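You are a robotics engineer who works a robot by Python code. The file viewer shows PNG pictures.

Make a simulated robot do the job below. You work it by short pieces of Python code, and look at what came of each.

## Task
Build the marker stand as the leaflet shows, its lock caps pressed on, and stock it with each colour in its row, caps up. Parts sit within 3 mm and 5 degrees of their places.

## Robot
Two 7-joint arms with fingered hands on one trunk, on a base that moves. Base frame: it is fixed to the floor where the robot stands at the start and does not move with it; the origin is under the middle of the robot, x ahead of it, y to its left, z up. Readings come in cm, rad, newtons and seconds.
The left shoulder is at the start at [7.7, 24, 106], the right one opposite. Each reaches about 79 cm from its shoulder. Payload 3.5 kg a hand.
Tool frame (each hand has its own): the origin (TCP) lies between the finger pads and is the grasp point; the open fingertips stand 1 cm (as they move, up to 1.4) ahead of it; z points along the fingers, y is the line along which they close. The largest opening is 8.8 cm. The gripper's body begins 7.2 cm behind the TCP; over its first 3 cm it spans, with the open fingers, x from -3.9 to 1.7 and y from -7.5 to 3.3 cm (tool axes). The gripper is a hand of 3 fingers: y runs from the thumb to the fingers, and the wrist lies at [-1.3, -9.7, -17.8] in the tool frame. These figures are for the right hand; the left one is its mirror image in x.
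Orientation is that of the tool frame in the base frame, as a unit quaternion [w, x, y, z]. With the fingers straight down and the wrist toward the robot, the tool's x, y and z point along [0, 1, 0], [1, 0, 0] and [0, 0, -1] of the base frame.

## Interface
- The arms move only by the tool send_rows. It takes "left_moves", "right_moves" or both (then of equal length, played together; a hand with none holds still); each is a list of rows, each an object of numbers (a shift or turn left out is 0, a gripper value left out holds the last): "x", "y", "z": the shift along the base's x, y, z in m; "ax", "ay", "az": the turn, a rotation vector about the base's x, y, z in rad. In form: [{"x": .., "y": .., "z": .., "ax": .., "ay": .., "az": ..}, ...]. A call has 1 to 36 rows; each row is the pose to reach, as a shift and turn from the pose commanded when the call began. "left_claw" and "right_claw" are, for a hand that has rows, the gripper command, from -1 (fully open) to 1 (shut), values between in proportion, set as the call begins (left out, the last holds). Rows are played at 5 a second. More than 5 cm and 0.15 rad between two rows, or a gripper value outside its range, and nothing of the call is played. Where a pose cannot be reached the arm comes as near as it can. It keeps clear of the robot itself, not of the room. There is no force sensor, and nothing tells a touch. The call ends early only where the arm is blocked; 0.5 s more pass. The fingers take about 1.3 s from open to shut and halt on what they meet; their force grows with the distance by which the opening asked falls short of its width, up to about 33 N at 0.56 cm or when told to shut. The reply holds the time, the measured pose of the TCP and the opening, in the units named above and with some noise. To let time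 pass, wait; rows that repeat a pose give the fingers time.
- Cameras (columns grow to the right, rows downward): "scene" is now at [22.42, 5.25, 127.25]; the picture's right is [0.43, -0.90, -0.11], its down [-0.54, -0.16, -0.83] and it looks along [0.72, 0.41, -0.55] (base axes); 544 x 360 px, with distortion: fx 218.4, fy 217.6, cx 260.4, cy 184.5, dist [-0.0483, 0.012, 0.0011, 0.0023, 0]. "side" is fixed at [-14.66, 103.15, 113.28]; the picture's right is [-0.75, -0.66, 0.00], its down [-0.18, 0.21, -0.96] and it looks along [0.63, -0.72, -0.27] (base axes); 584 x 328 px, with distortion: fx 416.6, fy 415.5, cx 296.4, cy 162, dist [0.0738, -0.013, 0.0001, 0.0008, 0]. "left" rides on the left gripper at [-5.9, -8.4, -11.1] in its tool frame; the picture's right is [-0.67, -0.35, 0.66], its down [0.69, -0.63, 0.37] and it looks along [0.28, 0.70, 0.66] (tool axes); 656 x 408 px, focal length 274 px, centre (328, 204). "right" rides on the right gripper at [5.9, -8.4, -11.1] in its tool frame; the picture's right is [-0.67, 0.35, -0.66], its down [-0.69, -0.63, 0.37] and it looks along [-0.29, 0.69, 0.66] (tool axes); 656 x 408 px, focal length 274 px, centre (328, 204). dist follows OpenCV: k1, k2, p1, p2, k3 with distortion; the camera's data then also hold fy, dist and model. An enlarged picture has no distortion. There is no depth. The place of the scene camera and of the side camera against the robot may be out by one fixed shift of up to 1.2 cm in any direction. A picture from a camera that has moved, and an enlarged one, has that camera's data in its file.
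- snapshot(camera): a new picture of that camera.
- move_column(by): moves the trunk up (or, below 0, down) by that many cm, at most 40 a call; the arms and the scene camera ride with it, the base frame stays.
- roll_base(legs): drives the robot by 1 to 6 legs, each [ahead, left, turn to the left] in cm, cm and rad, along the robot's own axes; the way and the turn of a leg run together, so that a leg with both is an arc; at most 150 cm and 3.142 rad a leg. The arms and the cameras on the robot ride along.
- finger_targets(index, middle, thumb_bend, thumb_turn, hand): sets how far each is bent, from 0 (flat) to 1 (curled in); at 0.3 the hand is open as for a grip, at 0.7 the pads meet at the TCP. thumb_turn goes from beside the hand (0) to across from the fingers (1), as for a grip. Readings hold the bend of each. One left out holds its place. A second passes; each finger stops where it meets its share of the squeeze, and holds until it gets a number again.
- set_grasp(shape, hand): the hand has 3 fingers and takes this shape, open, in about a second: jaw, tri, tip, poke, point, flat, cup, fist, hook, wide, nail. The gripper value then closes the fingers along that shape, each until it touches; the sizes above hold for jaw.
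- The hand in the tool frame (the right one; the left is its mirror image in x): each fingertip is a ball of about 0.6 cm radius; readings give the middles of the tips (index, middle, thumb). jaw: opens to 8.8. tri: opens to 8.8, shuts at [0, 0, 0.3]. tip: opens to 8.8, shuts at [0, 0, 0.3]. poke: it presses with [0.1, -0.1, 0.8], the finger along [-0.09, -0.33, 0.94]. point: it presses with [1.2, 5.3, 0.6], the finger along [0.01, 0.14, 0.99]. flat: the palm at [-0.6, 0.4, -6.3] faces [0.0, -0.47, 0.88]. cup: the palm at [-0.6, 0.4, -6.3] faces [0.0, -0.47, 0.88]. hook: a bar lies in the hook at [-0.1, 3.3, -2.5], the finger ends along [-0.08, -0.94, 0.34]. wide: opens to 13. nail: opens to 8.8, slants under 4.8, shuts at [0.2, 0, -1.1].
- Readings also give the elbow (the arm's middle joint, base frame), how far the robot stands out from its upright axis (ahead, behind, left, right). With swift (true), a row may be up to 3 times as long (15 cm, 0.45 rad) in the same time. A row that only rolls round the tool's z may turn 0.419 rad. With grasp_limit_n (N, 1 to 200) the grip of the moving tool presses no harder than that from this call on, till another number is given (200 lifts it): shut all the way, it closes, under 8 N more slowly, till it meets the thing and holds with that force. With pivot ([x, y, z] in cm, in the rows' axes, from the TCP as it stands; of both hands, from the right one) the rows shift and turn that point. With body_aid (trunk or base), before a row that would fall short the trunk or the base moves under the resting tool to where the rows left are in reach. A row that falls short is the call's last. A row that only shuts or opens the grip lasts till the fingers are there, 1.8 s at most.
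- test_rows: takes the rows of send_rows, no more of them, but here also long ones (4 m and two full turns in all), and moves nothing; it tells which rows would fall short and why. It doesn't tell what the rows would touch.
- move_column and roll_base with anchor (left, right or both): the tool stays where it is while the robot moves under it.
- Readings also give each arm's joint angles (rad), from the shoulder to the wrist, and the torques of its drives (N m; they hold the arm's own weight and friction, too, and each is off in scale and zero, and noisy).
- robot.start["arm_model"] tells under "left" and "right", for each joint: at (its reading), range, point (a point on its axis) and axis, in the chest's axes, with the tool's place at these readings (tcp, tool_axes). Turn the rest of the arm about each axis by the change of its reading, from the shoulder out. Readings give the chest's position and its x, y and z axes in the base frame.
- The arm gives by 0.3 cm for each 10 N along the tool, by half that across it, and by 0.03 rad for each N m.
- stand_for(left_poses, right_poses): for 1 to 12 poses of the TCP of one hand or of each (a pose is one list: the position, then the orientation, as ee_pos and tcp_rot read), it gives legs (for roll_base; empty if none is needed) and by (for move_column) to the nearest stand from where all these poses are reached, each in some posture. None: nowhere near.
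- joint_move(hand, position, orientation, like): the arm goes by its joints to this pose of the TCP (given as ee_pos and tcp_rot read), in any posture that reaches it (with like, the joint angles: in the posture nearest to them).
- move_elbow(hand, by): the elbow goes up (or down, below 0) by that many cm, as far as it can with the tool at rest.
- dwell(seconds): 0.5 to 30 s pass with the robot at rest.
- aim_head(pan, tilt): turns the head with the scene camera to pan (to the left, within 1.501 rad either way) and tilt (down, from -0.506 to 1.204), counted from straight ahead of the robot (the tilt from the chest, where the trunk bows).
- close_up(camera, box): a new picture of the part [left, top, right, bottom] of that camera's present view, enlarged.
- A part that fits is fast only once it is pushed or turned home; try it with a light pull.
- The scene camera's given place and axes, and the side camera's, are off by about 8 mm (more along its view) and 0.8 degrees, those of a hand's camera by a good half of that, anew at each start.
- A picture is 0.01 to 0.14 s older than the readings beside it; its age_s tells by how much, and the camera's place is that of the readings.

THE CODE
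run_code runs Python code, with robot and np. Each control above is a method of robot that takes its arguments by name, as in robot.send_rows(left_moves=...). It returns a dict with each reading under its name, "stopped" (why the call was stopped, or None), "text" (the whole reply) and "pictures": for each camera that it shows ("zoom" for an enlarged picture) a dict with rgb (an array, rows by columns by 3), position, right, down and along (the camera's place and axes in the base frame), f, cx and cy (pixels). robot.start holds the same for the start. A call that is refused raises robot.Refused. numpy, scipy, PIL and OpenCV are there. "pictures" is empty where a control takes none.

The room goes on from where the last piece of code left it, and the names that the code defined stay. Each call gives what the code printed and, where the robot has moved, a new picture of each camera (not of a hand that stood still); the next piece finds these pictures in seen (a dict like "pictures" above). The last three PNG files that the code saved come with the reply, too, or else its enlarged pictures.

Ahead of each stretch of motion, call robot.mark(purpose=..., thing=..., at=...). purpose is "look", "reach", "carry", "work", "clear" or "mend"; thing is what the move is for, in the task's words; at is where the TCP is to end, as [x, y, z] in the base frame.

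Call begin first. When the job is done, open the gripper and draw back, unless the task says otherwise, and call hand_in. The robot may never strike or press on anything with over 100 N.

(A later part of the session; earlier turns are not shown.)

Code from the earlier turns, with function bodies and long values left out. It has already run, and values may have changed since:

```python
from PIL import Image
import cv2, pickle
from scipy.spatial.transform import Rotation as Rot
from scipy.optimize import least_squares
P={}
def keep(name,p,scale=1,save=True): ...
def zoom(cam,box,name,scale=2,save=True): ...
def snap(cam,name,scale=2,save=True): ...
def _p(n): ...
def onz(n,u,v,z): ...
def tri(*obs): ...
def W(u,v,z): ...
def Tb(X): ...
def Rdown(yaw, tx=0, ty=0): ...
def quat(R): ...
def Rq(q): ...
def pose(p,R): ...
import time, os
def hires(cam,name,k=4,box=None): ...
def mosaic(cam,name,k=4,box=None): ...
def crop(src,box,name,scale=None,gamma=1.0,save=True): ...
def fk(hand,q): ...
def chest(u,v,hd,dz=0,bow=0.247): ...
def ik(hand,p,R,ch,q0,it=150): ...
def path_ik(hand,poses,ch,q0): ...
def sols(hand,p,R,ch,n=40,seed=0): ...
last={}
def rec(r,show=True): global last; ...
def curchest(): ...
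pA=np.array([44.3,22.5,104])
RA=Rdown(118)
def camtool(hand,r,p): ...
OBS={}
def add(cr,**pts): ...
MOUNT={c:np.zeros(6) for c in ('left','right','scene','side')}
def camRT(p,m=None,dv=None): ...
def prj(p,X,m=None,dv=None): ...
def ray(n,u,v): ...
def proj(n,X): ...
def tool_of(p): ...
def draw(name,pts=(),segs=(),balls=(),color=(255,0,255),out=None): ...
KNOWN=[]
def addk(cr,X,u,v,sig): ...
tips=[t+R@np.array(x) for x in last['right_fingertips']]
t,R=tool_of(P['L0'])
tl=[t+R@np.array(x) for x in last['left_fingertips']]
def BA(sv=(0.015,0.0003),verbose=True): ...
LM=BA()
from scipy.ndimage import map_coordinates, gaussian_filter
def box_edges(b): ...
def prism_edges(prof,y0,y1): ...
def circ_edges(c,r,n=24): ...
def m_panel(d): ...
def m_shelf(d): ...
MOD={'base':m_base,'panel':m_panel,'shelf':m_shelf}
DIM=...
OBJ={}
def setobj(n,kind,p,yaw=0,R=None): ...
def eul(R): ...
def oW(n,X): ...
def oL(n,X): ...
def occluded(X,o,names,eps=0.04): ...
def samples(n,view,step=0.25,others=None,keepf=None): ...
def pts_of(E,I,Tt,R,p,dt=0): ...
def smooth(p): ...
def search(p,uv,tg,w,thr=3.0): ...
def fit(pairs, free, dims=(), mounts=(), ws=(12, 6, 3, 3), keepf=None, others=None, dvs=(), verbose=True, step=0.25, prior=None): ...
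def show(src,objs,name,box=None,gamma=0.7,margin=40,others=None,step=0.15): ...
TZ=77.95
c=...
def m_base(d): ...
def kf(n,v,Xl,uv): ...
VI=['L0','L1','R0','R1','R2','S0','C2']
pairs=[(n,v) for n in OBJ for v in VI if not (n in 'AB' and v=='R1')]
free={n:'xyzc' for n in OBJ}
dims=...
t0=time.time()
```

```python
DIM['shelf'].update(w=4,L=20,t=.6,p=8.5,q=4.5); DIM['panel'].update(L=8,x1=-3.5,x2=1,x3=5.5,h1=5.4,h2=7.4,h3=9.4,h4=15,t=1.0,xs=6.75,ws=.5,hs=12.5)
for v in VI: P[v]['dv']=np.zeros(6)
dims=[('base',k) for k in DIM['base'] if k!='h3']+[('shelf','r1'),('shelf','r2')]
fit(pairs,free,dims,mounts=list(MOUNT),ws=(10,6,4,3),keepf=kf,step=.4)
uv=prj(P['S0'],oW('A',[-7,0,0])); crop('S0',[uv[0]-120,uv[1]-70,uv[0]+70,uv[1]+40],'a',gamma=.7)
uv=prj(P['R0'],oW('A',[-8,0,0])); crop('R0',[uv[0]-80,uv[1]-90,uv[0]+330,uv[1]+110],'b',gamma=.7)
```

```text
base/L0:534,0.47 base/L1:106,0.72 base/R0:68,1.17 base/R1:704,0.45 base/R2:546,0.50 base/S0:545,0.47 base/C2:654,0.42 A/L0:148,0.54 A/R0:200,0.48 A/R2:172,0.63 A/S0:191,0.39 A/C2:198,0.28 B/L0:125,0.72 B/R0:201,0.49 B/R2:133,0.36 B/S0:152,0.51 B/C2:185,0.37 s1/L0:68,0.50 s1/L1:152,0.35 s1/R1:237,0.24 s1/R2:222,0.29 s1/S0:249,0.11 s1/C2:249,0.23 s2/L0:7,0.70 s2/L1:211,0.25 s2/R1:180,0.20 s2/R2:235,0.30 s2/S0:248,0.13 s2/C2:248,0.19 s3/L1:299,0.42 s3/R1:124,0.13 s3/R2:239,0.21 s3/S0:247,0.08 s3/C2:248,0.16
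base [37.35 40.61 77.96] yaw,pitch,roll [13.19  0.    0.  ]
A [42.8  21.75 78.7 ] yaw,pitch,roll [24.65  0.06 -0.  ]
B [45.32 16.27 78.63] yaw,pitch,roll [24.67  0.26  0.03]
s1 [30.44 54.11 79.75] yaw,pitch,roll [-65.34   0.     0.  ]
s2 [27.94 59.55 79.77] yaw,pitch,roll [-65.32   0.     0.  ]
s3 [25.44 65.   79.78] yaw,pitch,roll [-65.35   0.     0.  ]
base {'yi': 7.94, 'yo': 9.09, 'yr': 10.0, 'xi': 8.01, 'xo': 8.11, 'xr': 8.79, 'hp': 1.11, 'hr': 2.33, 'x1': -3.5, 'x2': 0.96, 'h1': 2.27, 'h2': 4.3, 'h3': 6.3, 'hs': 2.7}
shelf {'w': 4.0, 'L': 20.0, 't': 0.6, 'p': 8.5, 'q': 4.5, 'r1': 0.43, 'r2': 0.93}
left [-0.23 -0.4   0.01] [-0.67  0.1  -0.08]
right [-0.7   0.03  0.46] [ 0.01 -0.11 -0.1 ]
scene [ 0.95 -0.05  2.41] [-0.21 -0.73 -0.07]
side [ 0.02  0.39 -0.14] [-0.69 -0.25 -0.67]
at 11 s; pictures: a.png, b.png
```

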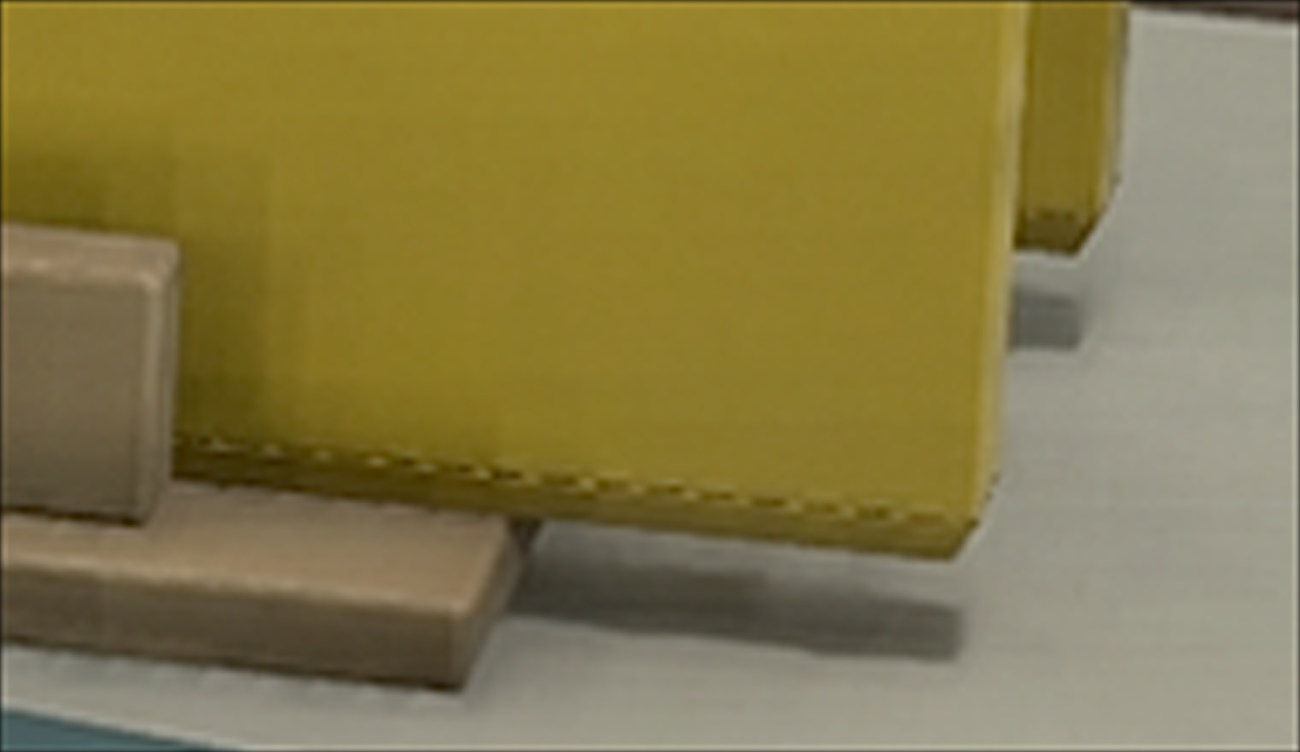

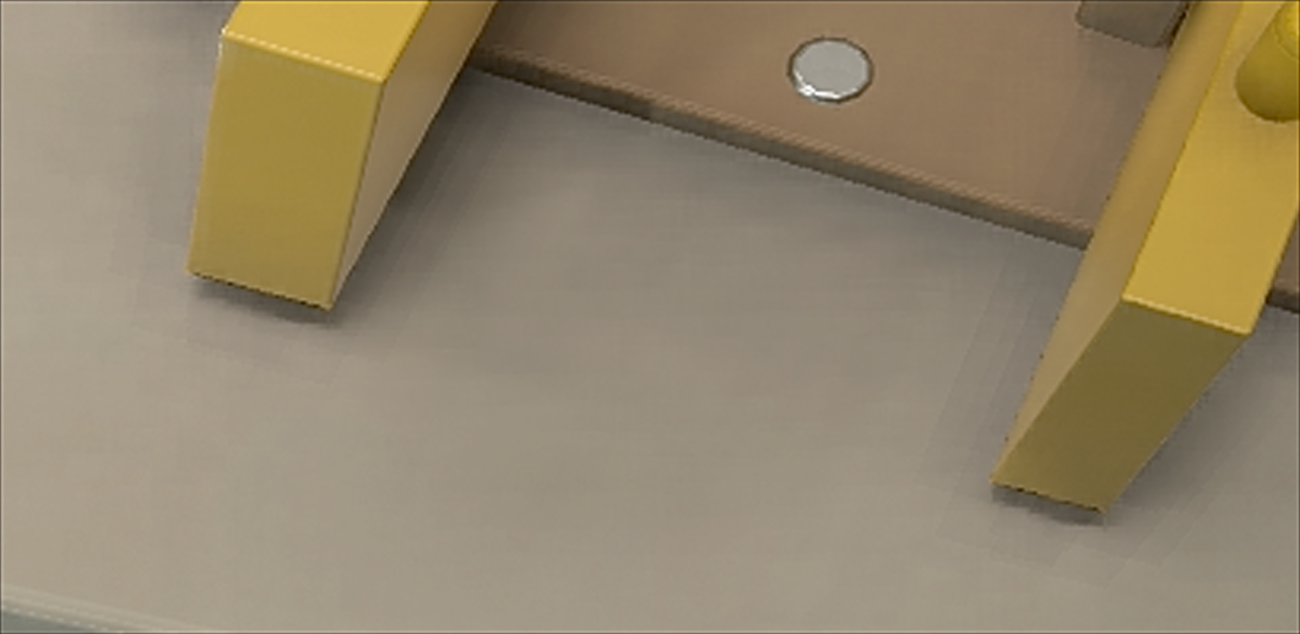

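```python
from scipy.ndimage import gaussian_filter1d
CMD={'right':(pA.copy(),RA.copy()),'left':tool_of(P['L1'])}
def claw(w): return float(np.clip(1-w/4.4,-1,1))
def plan(hand,way,v=4.0,w=0.13,acc=1.3,rnd=2.0,vend=None,start=None):
    p0,R0=start or CMD[hand]; Ps=[np.array(p0)];Rs=[R0]
    for p,R in way: Ps.append(np.array(p,float)); Rs.append(Rs[-1] if R is None else R)
    dp=[];dq=[]; ds=0.05
    for i in range(len(Ps)-1):
        rv=Rot.from_matrix(Rs[i+1]@Rs[i].T).as_rotvec(); L=max(np.linalg.norm(Ps[i+1]-Ps[i]),np.linalg.norm(rv)*v/w,ds)
        for s in np.arange(int(np.ceil(L/ds)))/np.ceil(L/ds):
            dp.append(Ps[i]+(Ps[i+1]-Ps[i])*s); dq.append((Rot.from_rotvec(rv*s)*Rot.from_matrix(Rs[i])).as_quat())
    dp.append(Ps[-1]); dq.append(Rot.from_matrix(Rs[-1]).as_quat()); dp=np.array(dp); dq=np.array(dq)
    for i in range(1,len(dq)):
        if dq[i]@dq[i-1]<0: dq[i]*=-1
    D=np.c_[dp,dq]; n=len(D)
    if rnd>0 and len(way)>1:
        k=min(n-1,int(4*rnd/2/ds)); pad=np.r_[2*D[0]-D[k:0:-1],D,2*D[-1]-D[-2:-k-2:-1]]
        D2=gaussian_filter1d(pad,rnd/2/ds,axis=0,truncate=3.9,mode='nearest')[k:k+n]; D2[0]=D[0];D2[-1]=D[-1]; D=D2
    L=(n-1)*ds; s=(np.arange(n-1)+.5)*ds
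    vel=np.minimum(v,np.minimum(np.sqrt(2*acc*s),np.sqrt(2*acc*(L-s))))
    if vend: vel=np.minimum(vel,np.sqrt(vend[1]**2+2*acc*np.maximum(L-s-vend[0],0)))
    t=np.r_[0,np.cumsum(ds/vel)]; N=max(1,int(np.ceil(t[-1]-.2))); tt=np.arange(1,N+1)*t[-1]/N
    O=np.stack([np.interp(tt,t,D[:,j]) for j in range(7)],1)
    return [(o[:3],Rot.from_quat(o[3:]).as_matrix()) for o in O]
def torows(hand,poses):
    p0,R0=CMD[hand]; out=[]
    for p,R in poses:
        d=(p-p0)/100; a=Rot.from_matrix(R@R0.T).as_rotvec()
        out.append(dict(x=float(d[0]),y=float(d[1]),z=float(d[2]),ax=float(a[0]),ay=float(a[1]),az=float(a[2])))
    return out
def state(h):
    return f"{h} t={last['time']} tcp {np.array(last[h+'_ee_pos'])} cmd {CMD[h][0]} rot err {np.degrees(Rot.from_matrix(Rq(last[h+'_tcp_rot'])@CMD[h][1].T).as_rotvec())} grip {last[h+'_grip_width']} tips {last[h+'_fingertips']} q {np.array(last[h+'_joint angles'])} elbow {Tb(last[h+'_elbow'])}"
def play(poses,claws={},quiet=False,**kw):
    n=max(len(x) for x in poses.values()); poses={h:x+[x[-1]]*(n-len(x)) for h,x in poses.items()}
    for i in range(0,n,36):
        a={h+'_moves':torows(h,x[i:i+36]) for h,x in poses.items()}
        if i==0:
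            for h,c in claws.items():
                if c is not None: a[h+'_claw']=c
        r=rec(robot.send_rows(**a,**kw))
        for h,x in poses.items(): CMD[h]=x[i:i+36][-1]
        extra=r['text'].split('time:')[0].strip()
        if extra: print('NOTE:',extra)
        if r.get('stopped'): break
    if not quiet:
        for h in poses: print(state(h))
    return r
def go(hand,way,c=None,kw={},quiet=False,**k): return play({hand:plan(hand,way,**k)},{hand:c},quiet,**kw)
def grip(hand,c,quiet=False,**kw): return play({hand:[CMD[hand]]},{hand:c},quiet,**kw)
def test(hand,way):
    r=robot.test_rows(**{hand+'_moves':torows(hand,[(np.array(p,float),R) for p,R in way])}); print(r['text']); return r
gA=oW('A',[1.6,0,7.35]); RgA=Rdown(114.65); print(gA)
slotL=oW('base',[1.6,8.51,1.41+7.35]); Rs=Rdown(103.19); print(slotL)
test('right',[(gA,RgA),(gA+[0,0,9],RgA),(slotL+[0,0,8],Rs),(slotL,Rs)])
robot.mark(purpose='reach',thing='side panel',at=gA.tolist())
r=go('right',[(gA+[0,0,8],RgA),(gA,RgA)],claw(3.0),v=3)
print(r['pictures'].keys())
```

```text
[44.27 22.42 86.05]
[36.96 49.27 86.72]
every row is in reach
right fingertips at the last pose, as now bent (base frame): [[35.4, 53.9, 86.5], [36.7, 54.3, 86.4], [38.1, 44.4, 86.6]]
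right t=13.1 tcp [44.16 22.5  86.27] cmd [44.27 22.42 86.05] rot err [0.   0.   0.31] grip 2.84 tips [[0.44, 2.11, 0.41], [-0.89, 2.1, 0.29], [0.05, -2.12, 0.32]] q [ 0.35  0.54 -0.46  1.75  1.66 -1.65 -0.48] elbow [ 26.13 -22.81 101.17]
dict_keys([])
at 13 s; pictures: scene, right, side
```

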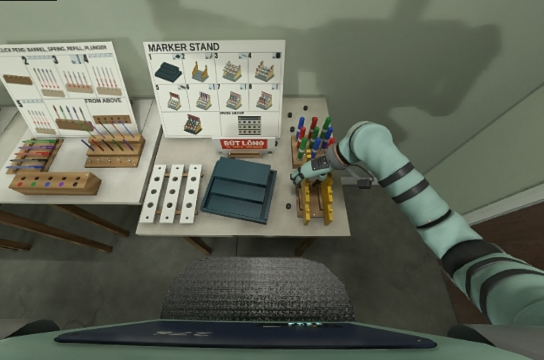

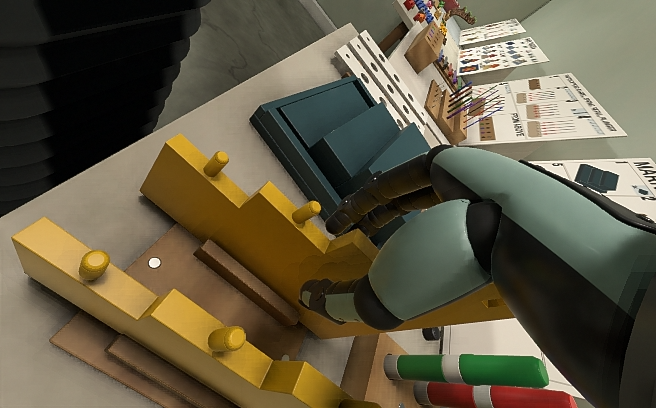

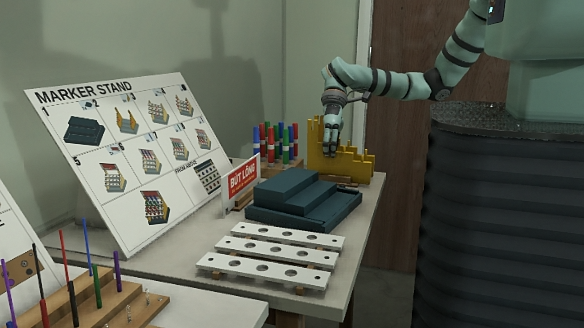

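```python
mosaic('right','R3',3,[0,20,540,408])
t,R=tool_of(P['R3']); print(t,CMD['right'][0],np.degrees(Rot.from_matrix(R@CMD['right'][1].T).as_rotvec()))
show('R3',['A','B','base'],'a',box=[0,0,1700,1200])
P['R3']['dv']=np.zeros(6)
import copy
sv=copy.deepcopy(OBJ)
fit([(n,'R3') for n in ('A','B','base')],{'A':'xyzabc','B':'xyzabc','base':'xyzc'},ws=(12,6,3),keepf=kf)
for n in ('A','B','base'): print(n,OBJ[n]['p']-sv[n]['p'])
OBJ.update(sv)
```

```text
[44.27 22.36 86.21] [44.27 22.42 86.05] [ 0.21 -0.11  0.24]
A/R3:218,0.37 B/R3:130,0.43 base/R3:717,0.54
A [42.84 21.64 78.84] yaw,pitch,roll [24.78 -0.21  1.34]
B [45.37 16.16 78.84] yaw,pitch,roll [24.55 -0.23  0.03]
base [37.36 40.51 78.01] yaw,pitch,roll [13.37  0.    0.  ]
A [ 0.04 -0.11  0.15]
B [ 0.06 -0.11  0.21]
base [ 0.01 -0.1   0.06]
at 14 s; pictures: a.png
```

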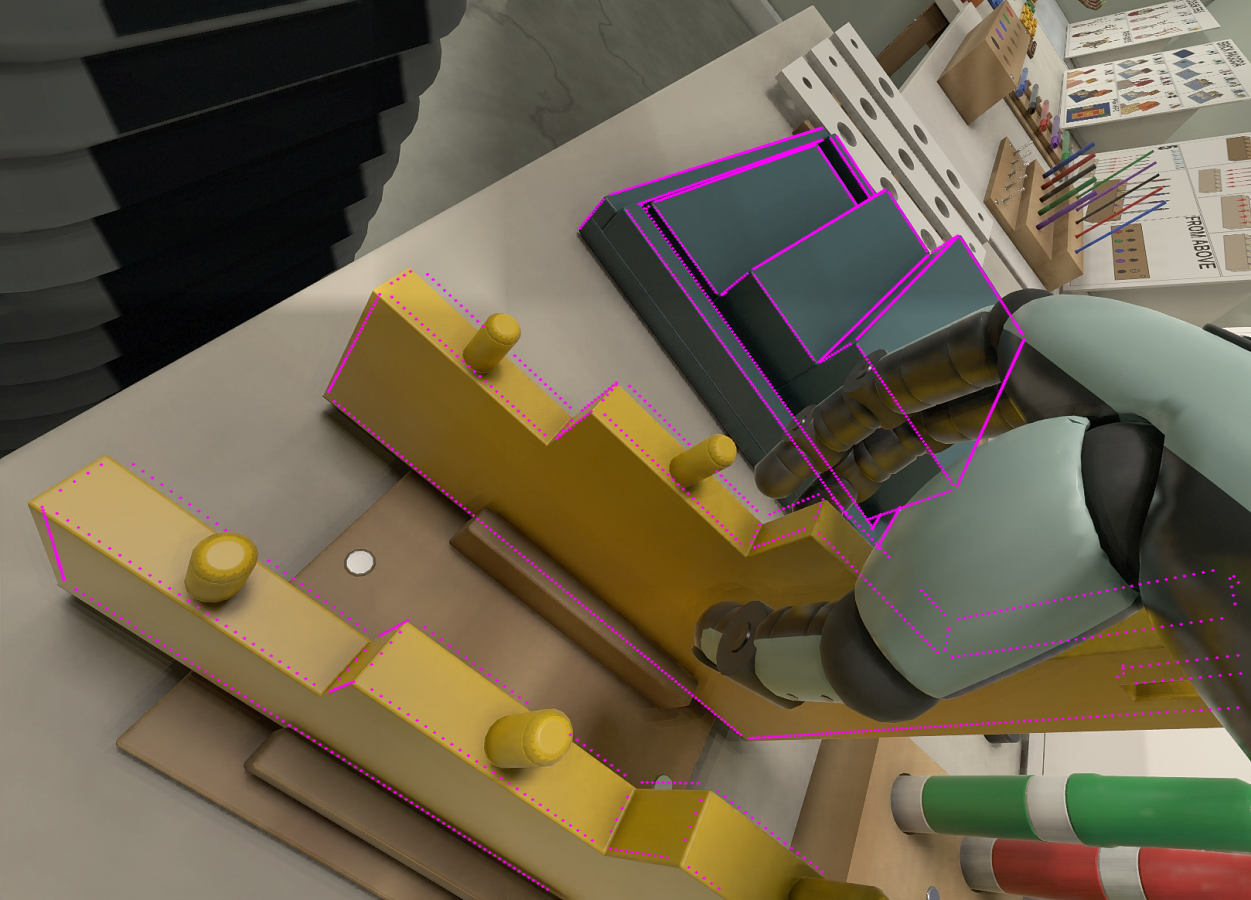

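```python
for i in range(3):
    q=robot.snapshot(camera='right')['pictures']['right']; print(q['position'],q['age_s'],P['R3']['position'])
mosaic('side','S3',6,[295,80,390,190]); mosaic('scene','C3',6,[275,140,365,235])
show('S3',['A','B'],'a',box=[0,0,700,700]); show('C3',['A','B'],'b',box=[0,0,700,700])
sv=copy.deepcopy(OBJ)
fit([(n,v) for n in ('A','B') for v in ('S3','C3')],{'A':'xyzabc','B':'xyzabc'},ws=(6,3),keepf=kf)
for n in ('A','B','base'): print(n,OBJ[n]['p']-sv[n]['p'])
OBJ.update(sv)
```

```text
[42.43 12.22 97.27] 0.039 [42.43 12.22 97.27]
[42.43 12.22 97.27] 0.039 [42.43 12.22 97.27]
[42.43 12.22 97.27] 0.039 [42.43 12.22 97.27]
A/S3:304,0.35 A/C3:244,0.35 B/S3:239,0.31 B/C3:232,0.27
A [42.83 21.71 78.67] yaw,pitch,roll [24.43  0.21  1.07]
B [45.35 16.27 78.66] yaw,pitch,roll [24.52 -0.01 -0.12]
A [ 0.03 -0.04 -0.03]
B [0.03 0.   0.03]
base [0. 0. 0.]
at 14 s; pictures: a.png, b.png
```

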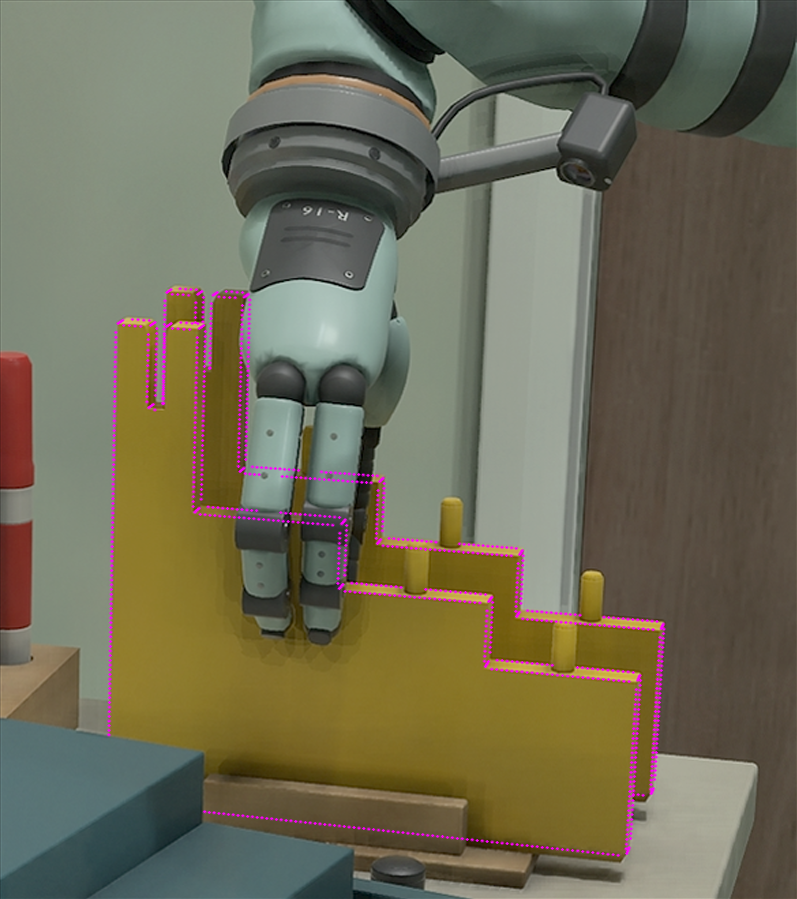

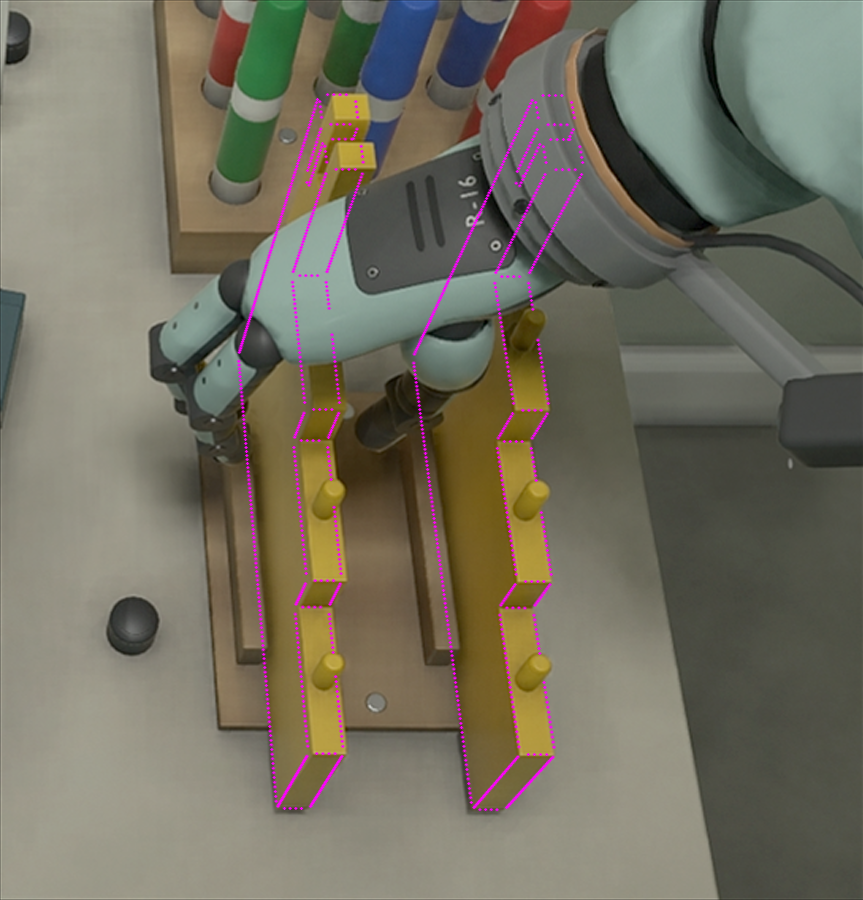

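```python
gA=oW('A',[0.9,0,7.35])
robot.mark(purpose='reach',thing='side panel',at=gA.tolist())
r=go('right',[(gA,RgA)])
print(r['text'])
mosaic('right','R4',3,[0,20,540,408]); mosaic('scene','C4',6,[275,140,365,235])
t,R=tool_of(P['R4']); print(t,CMD['right'][0],np.degrees(Rot.from_matrix(R@CMD['right'][1].T).as_rotvec()))
sv=copy.deepcopy(OBJ)
fit([(n,'R4') for n in ('A','B','base')],{'A':'xyzabc','B':'xyzabc','base':'xyzc'},ws=(12,6,3),keepf=kf)
for n in ('A','B','base'): print(n,OBJ[n]['p']-sv[n]['p'])
OBJ.update(copy.deepcopy(sv))
fit([(n,'C4') for n in ('A','B')],{'A':'xyabc','B':'xyabc'},ws=(6,3),keepf=kf)
OBJ.update(sv)
show('R4',['A','B','base'],'a',box=[0,0,1700,1200])
```

```text
right t=14.7 tcp [43.62 22.17 86.14] cmd [43.63 22.13 86.05] rot err [0.11 0.02 0.17] grip 3.01 tips [[0.52, 2.17, 0.32], [-0.89, 2.1, 0.29], [0.01, -2.21, 0.19]] q [ 0.34  0.55 -0.46  1.78  1.65 -1.64 -0.47] elbow [ 25.6  -22.83 101.12]
time: 14.7
left_ee_pos: [21.99, 71.66, 124.19]
left_tcp_rot: [0.002, 0.54, 0.842, 0.0]
left_grip_width: 8.79
left_shape: jaw
left_bend: [0.3, 0.3, 0.3, 0.97]
left_fingertips: [[-0.54, 4.89, 0.18], [0.88, 5.06, 0.32], [-0.06, -5.05, 0.05]]
left_joint angles: [-0.223, 1.754, 0.71, 2.018, 2.089, -1.564, 0.983]
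left_joint torques: [4.85, 9.71, 5.46, -1.77, -0.21, 0.32, -0.02]
left_elbow: [-14.75, 68.79, 132.59]
right_ee_pos: [43.62, 22.17, 86.14]
right_tcp_rot: [0.0, -0.215, 0.977, 0.001]
right_grip_width: 3.01
right_shape: jaw
right_bend: [0.56, 0.56, 0.56, 1.0]
right_fingertips: [[0.52, 2.17, 0.32], [-0.89, 2.1, 0.29], [0.01, -2.21, 0.19]]
right_joint angles: [0.335, 0.55, -0.463, 1.777, 1.653, -1.644, -0.473]
right_joint torques: [8.18, 3.52, 3.22, 4.88, 0.42, 0.36, 0.11]
right_elbow: [32.79, -10.08, 101.12]
right joints allow a turn about the tool's z of: [1.92, -3.84]
trunk travel left (down, up): [-33.0, 12.5]
robot x, y, heading: [4.22, 18.46, 0.429]
stands out: [44.8, 25.4, 60.5, 45.4]
chest position: [2.84, 17.94, 125.56]
chest axes: [[0.9076, 0.4175, -0.0438], [-0.4179, 0.9085, -0.0008], [0.0395, 0.019, 0.999]]
head pan, tilt: [0.0, 1.051]
[43.67 21.99 86.2 ] [43.63 22.13 86.05] [ 0.08 -0.03  0.09]
A/R4:208,0.44 B/R4:106,0.67 base/R4:682,0.44
A [42.8  21.59 78.93] yaw,pitch,roll [24.58 -0.07 -0.24]
B [45.55 16.15 78.85] yaw,pitch,roll [23.88 -1.7  -0.37]
base [37.39 40.48 78.04] yaw,pitch,roll [13.21  0.    0.  ]
A [-0.   -0.16  0.23]
B [ 0.23 -0.12  0.22]
base [ 0.05 -0.13  0.09]
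A/C4:272,0.34 B/C4:220,0.35
A [42.78 21.79 78.7 ] yaw,pitch,roll [24.67  0.16  0.36]
B [45.37 16.25 78.63] yaw,pitch,roll [24.46 -0.04 -0.24]
at 15 s; pictures: scene, right, side, a.png
```

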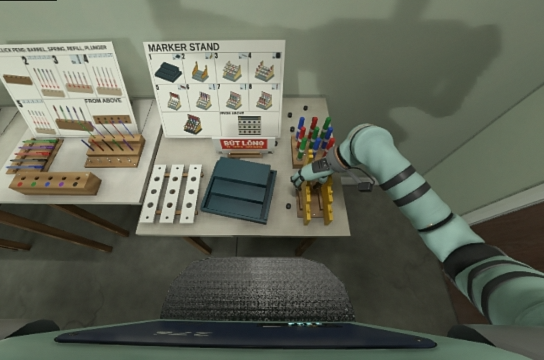

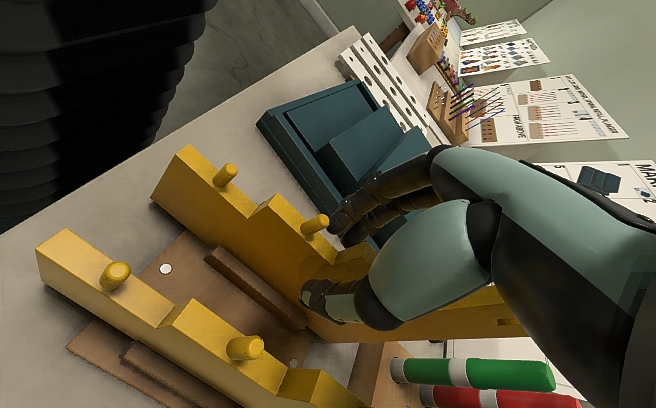

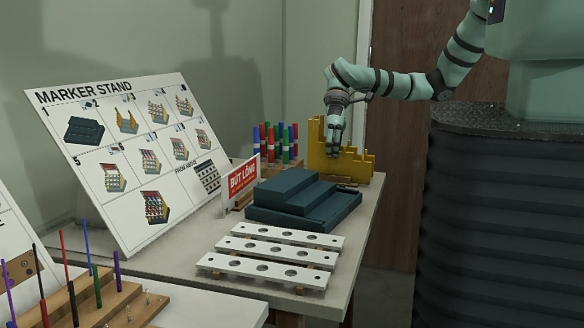

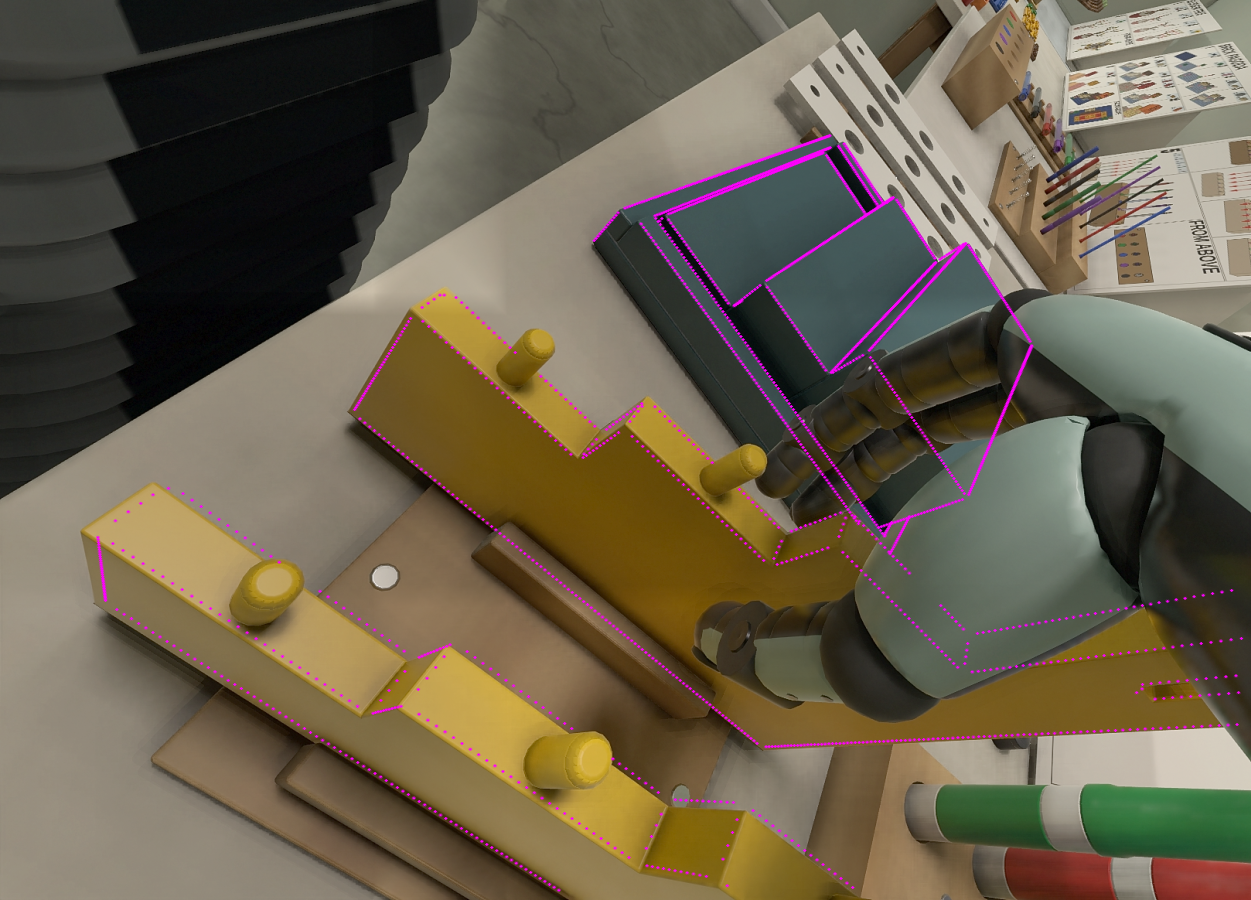

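```python
robot.mark(purpose='reach',thing='side panel',at=gA.tolist())
r=grip('right',1.0)
mosaic('right','R5',3,[100,100,540,408])
sv=copy.deepcopy(OBJ)
OBJ['A']['p']=OBJ['A']['p']+[0,-.16,.23]
fit([(n,'R5') for n in ('A','base')],{'A':'xyzabc','base':'xyzc'},ws=(16,8,4,3),keepf=kf)
show('R5',['A','base'],'a',box=[0,0,1700,1200])
def inhand(n,view):
    t,R=tool_of(P[view]); return R.T@(OBJ[n]['p']-t), R.T@OBJ[n]['R']
G=inhand('A','R5'); print(G)
OBJ['base']=sv['base']
```

```text
right t=17.0 tcp [43.77 22.05 85.93] cmd [43.63 22.13 86.05] rot err [0.11 0.02 0.17] grip 0.51 tips [[0.93, 0.44, 0.28], [-0.96, 0.63, 0.19], [0.13, -1.32, 0.24]] q [ 0.34  0.55 -0.46  1.77  1.65 -1.64 -0.47] elbow [ 25.6  -22.83 101.12]
A/R5:146,0.64 base/R5:463,0.60
A [42.92 21.65 78.92] yaw,pitch,roll [25.3  -0.64  2.09]
base [37.53 40.49 78.1 ] yaw,pitch,roll [13.32  0.    0.  ]
(array([ 1.03, -0.05,  7.23]), array([[-1.  ,  0.01,  0.01],
       [ 0.01,  1.  , -0.03],
       [-0.01, -0.03, -1.  ]]))
at 17 s; pictures: scene, right, side, a.png
```

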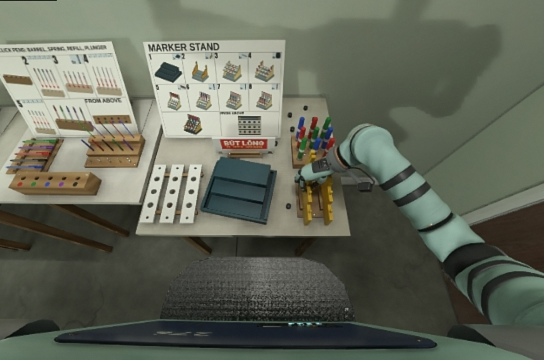

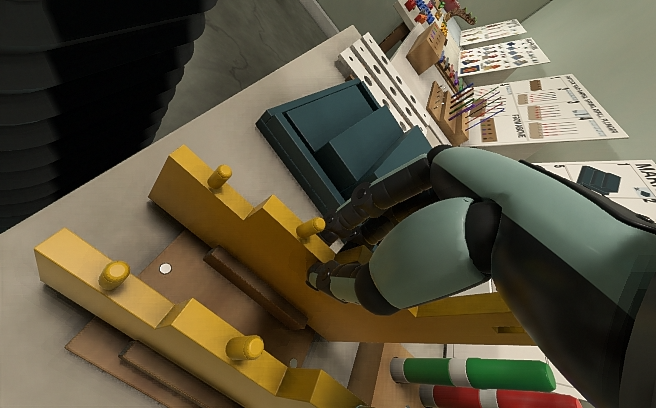

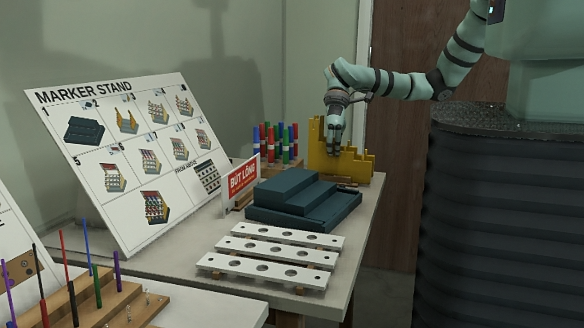

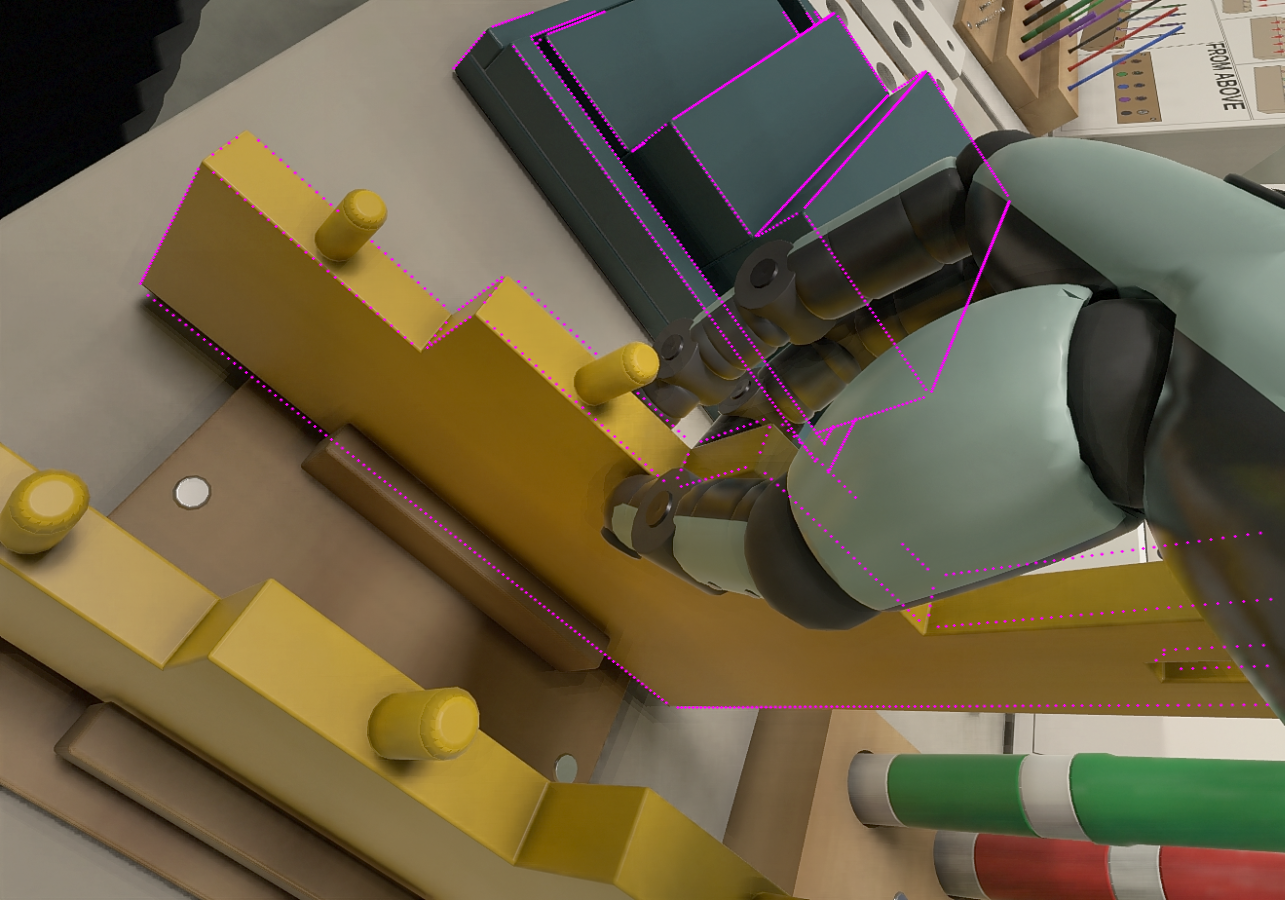

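```python
slotL=oW('base',[0.9,8.51+0.3,1.41+7.35]); Rs=Rdown(103.19)
robot.mark(purpose='carry',thing='side panel',at=slotL.tolist())
r=go('right',[(gA+[0,0,5],RgA),(gA+[-1,2,8.2],RgA),(slotL+[0,0,7.5],Rs)],v=3,acc=0.9)
mosaic('right','R6',3,[0,20,600,408]); mosaic('scene','C6',6,[180,110,300,235]); mosaic('side','S6',6,[215,90,385,240])
t,R=tool_of(P['R6']); OBJ['A']['p']=t+R@G[0]; OBJ['A']['R']=R@G[1]
show('R6',['A','base'],'a',box=[0,0,1900,1200]); show('C6',['A','base'],'b',box=[0,0,1900,1200]); show('S6',['A','base'],'c',box=[0,0,1900,1200])
```

```text
right t=20.4 tcp [36.1  49.39 94.18] cmd [36.21 49.4  94.22] rot err [-0.13  0.1   0.48] grip 0.03 tips [[0.48, 0.51, 0.41], [-1.02, 0.68, 0.26], [-0.05, -1.13, 0.2]] q [ 0.93  0.08 -0.86  1.38  1.3  -1.39  0.14] elbow [ 39.1   -4.87 107.48]
at 20 s; pictures: scene, right, side, a.png, b.png, c.png
```

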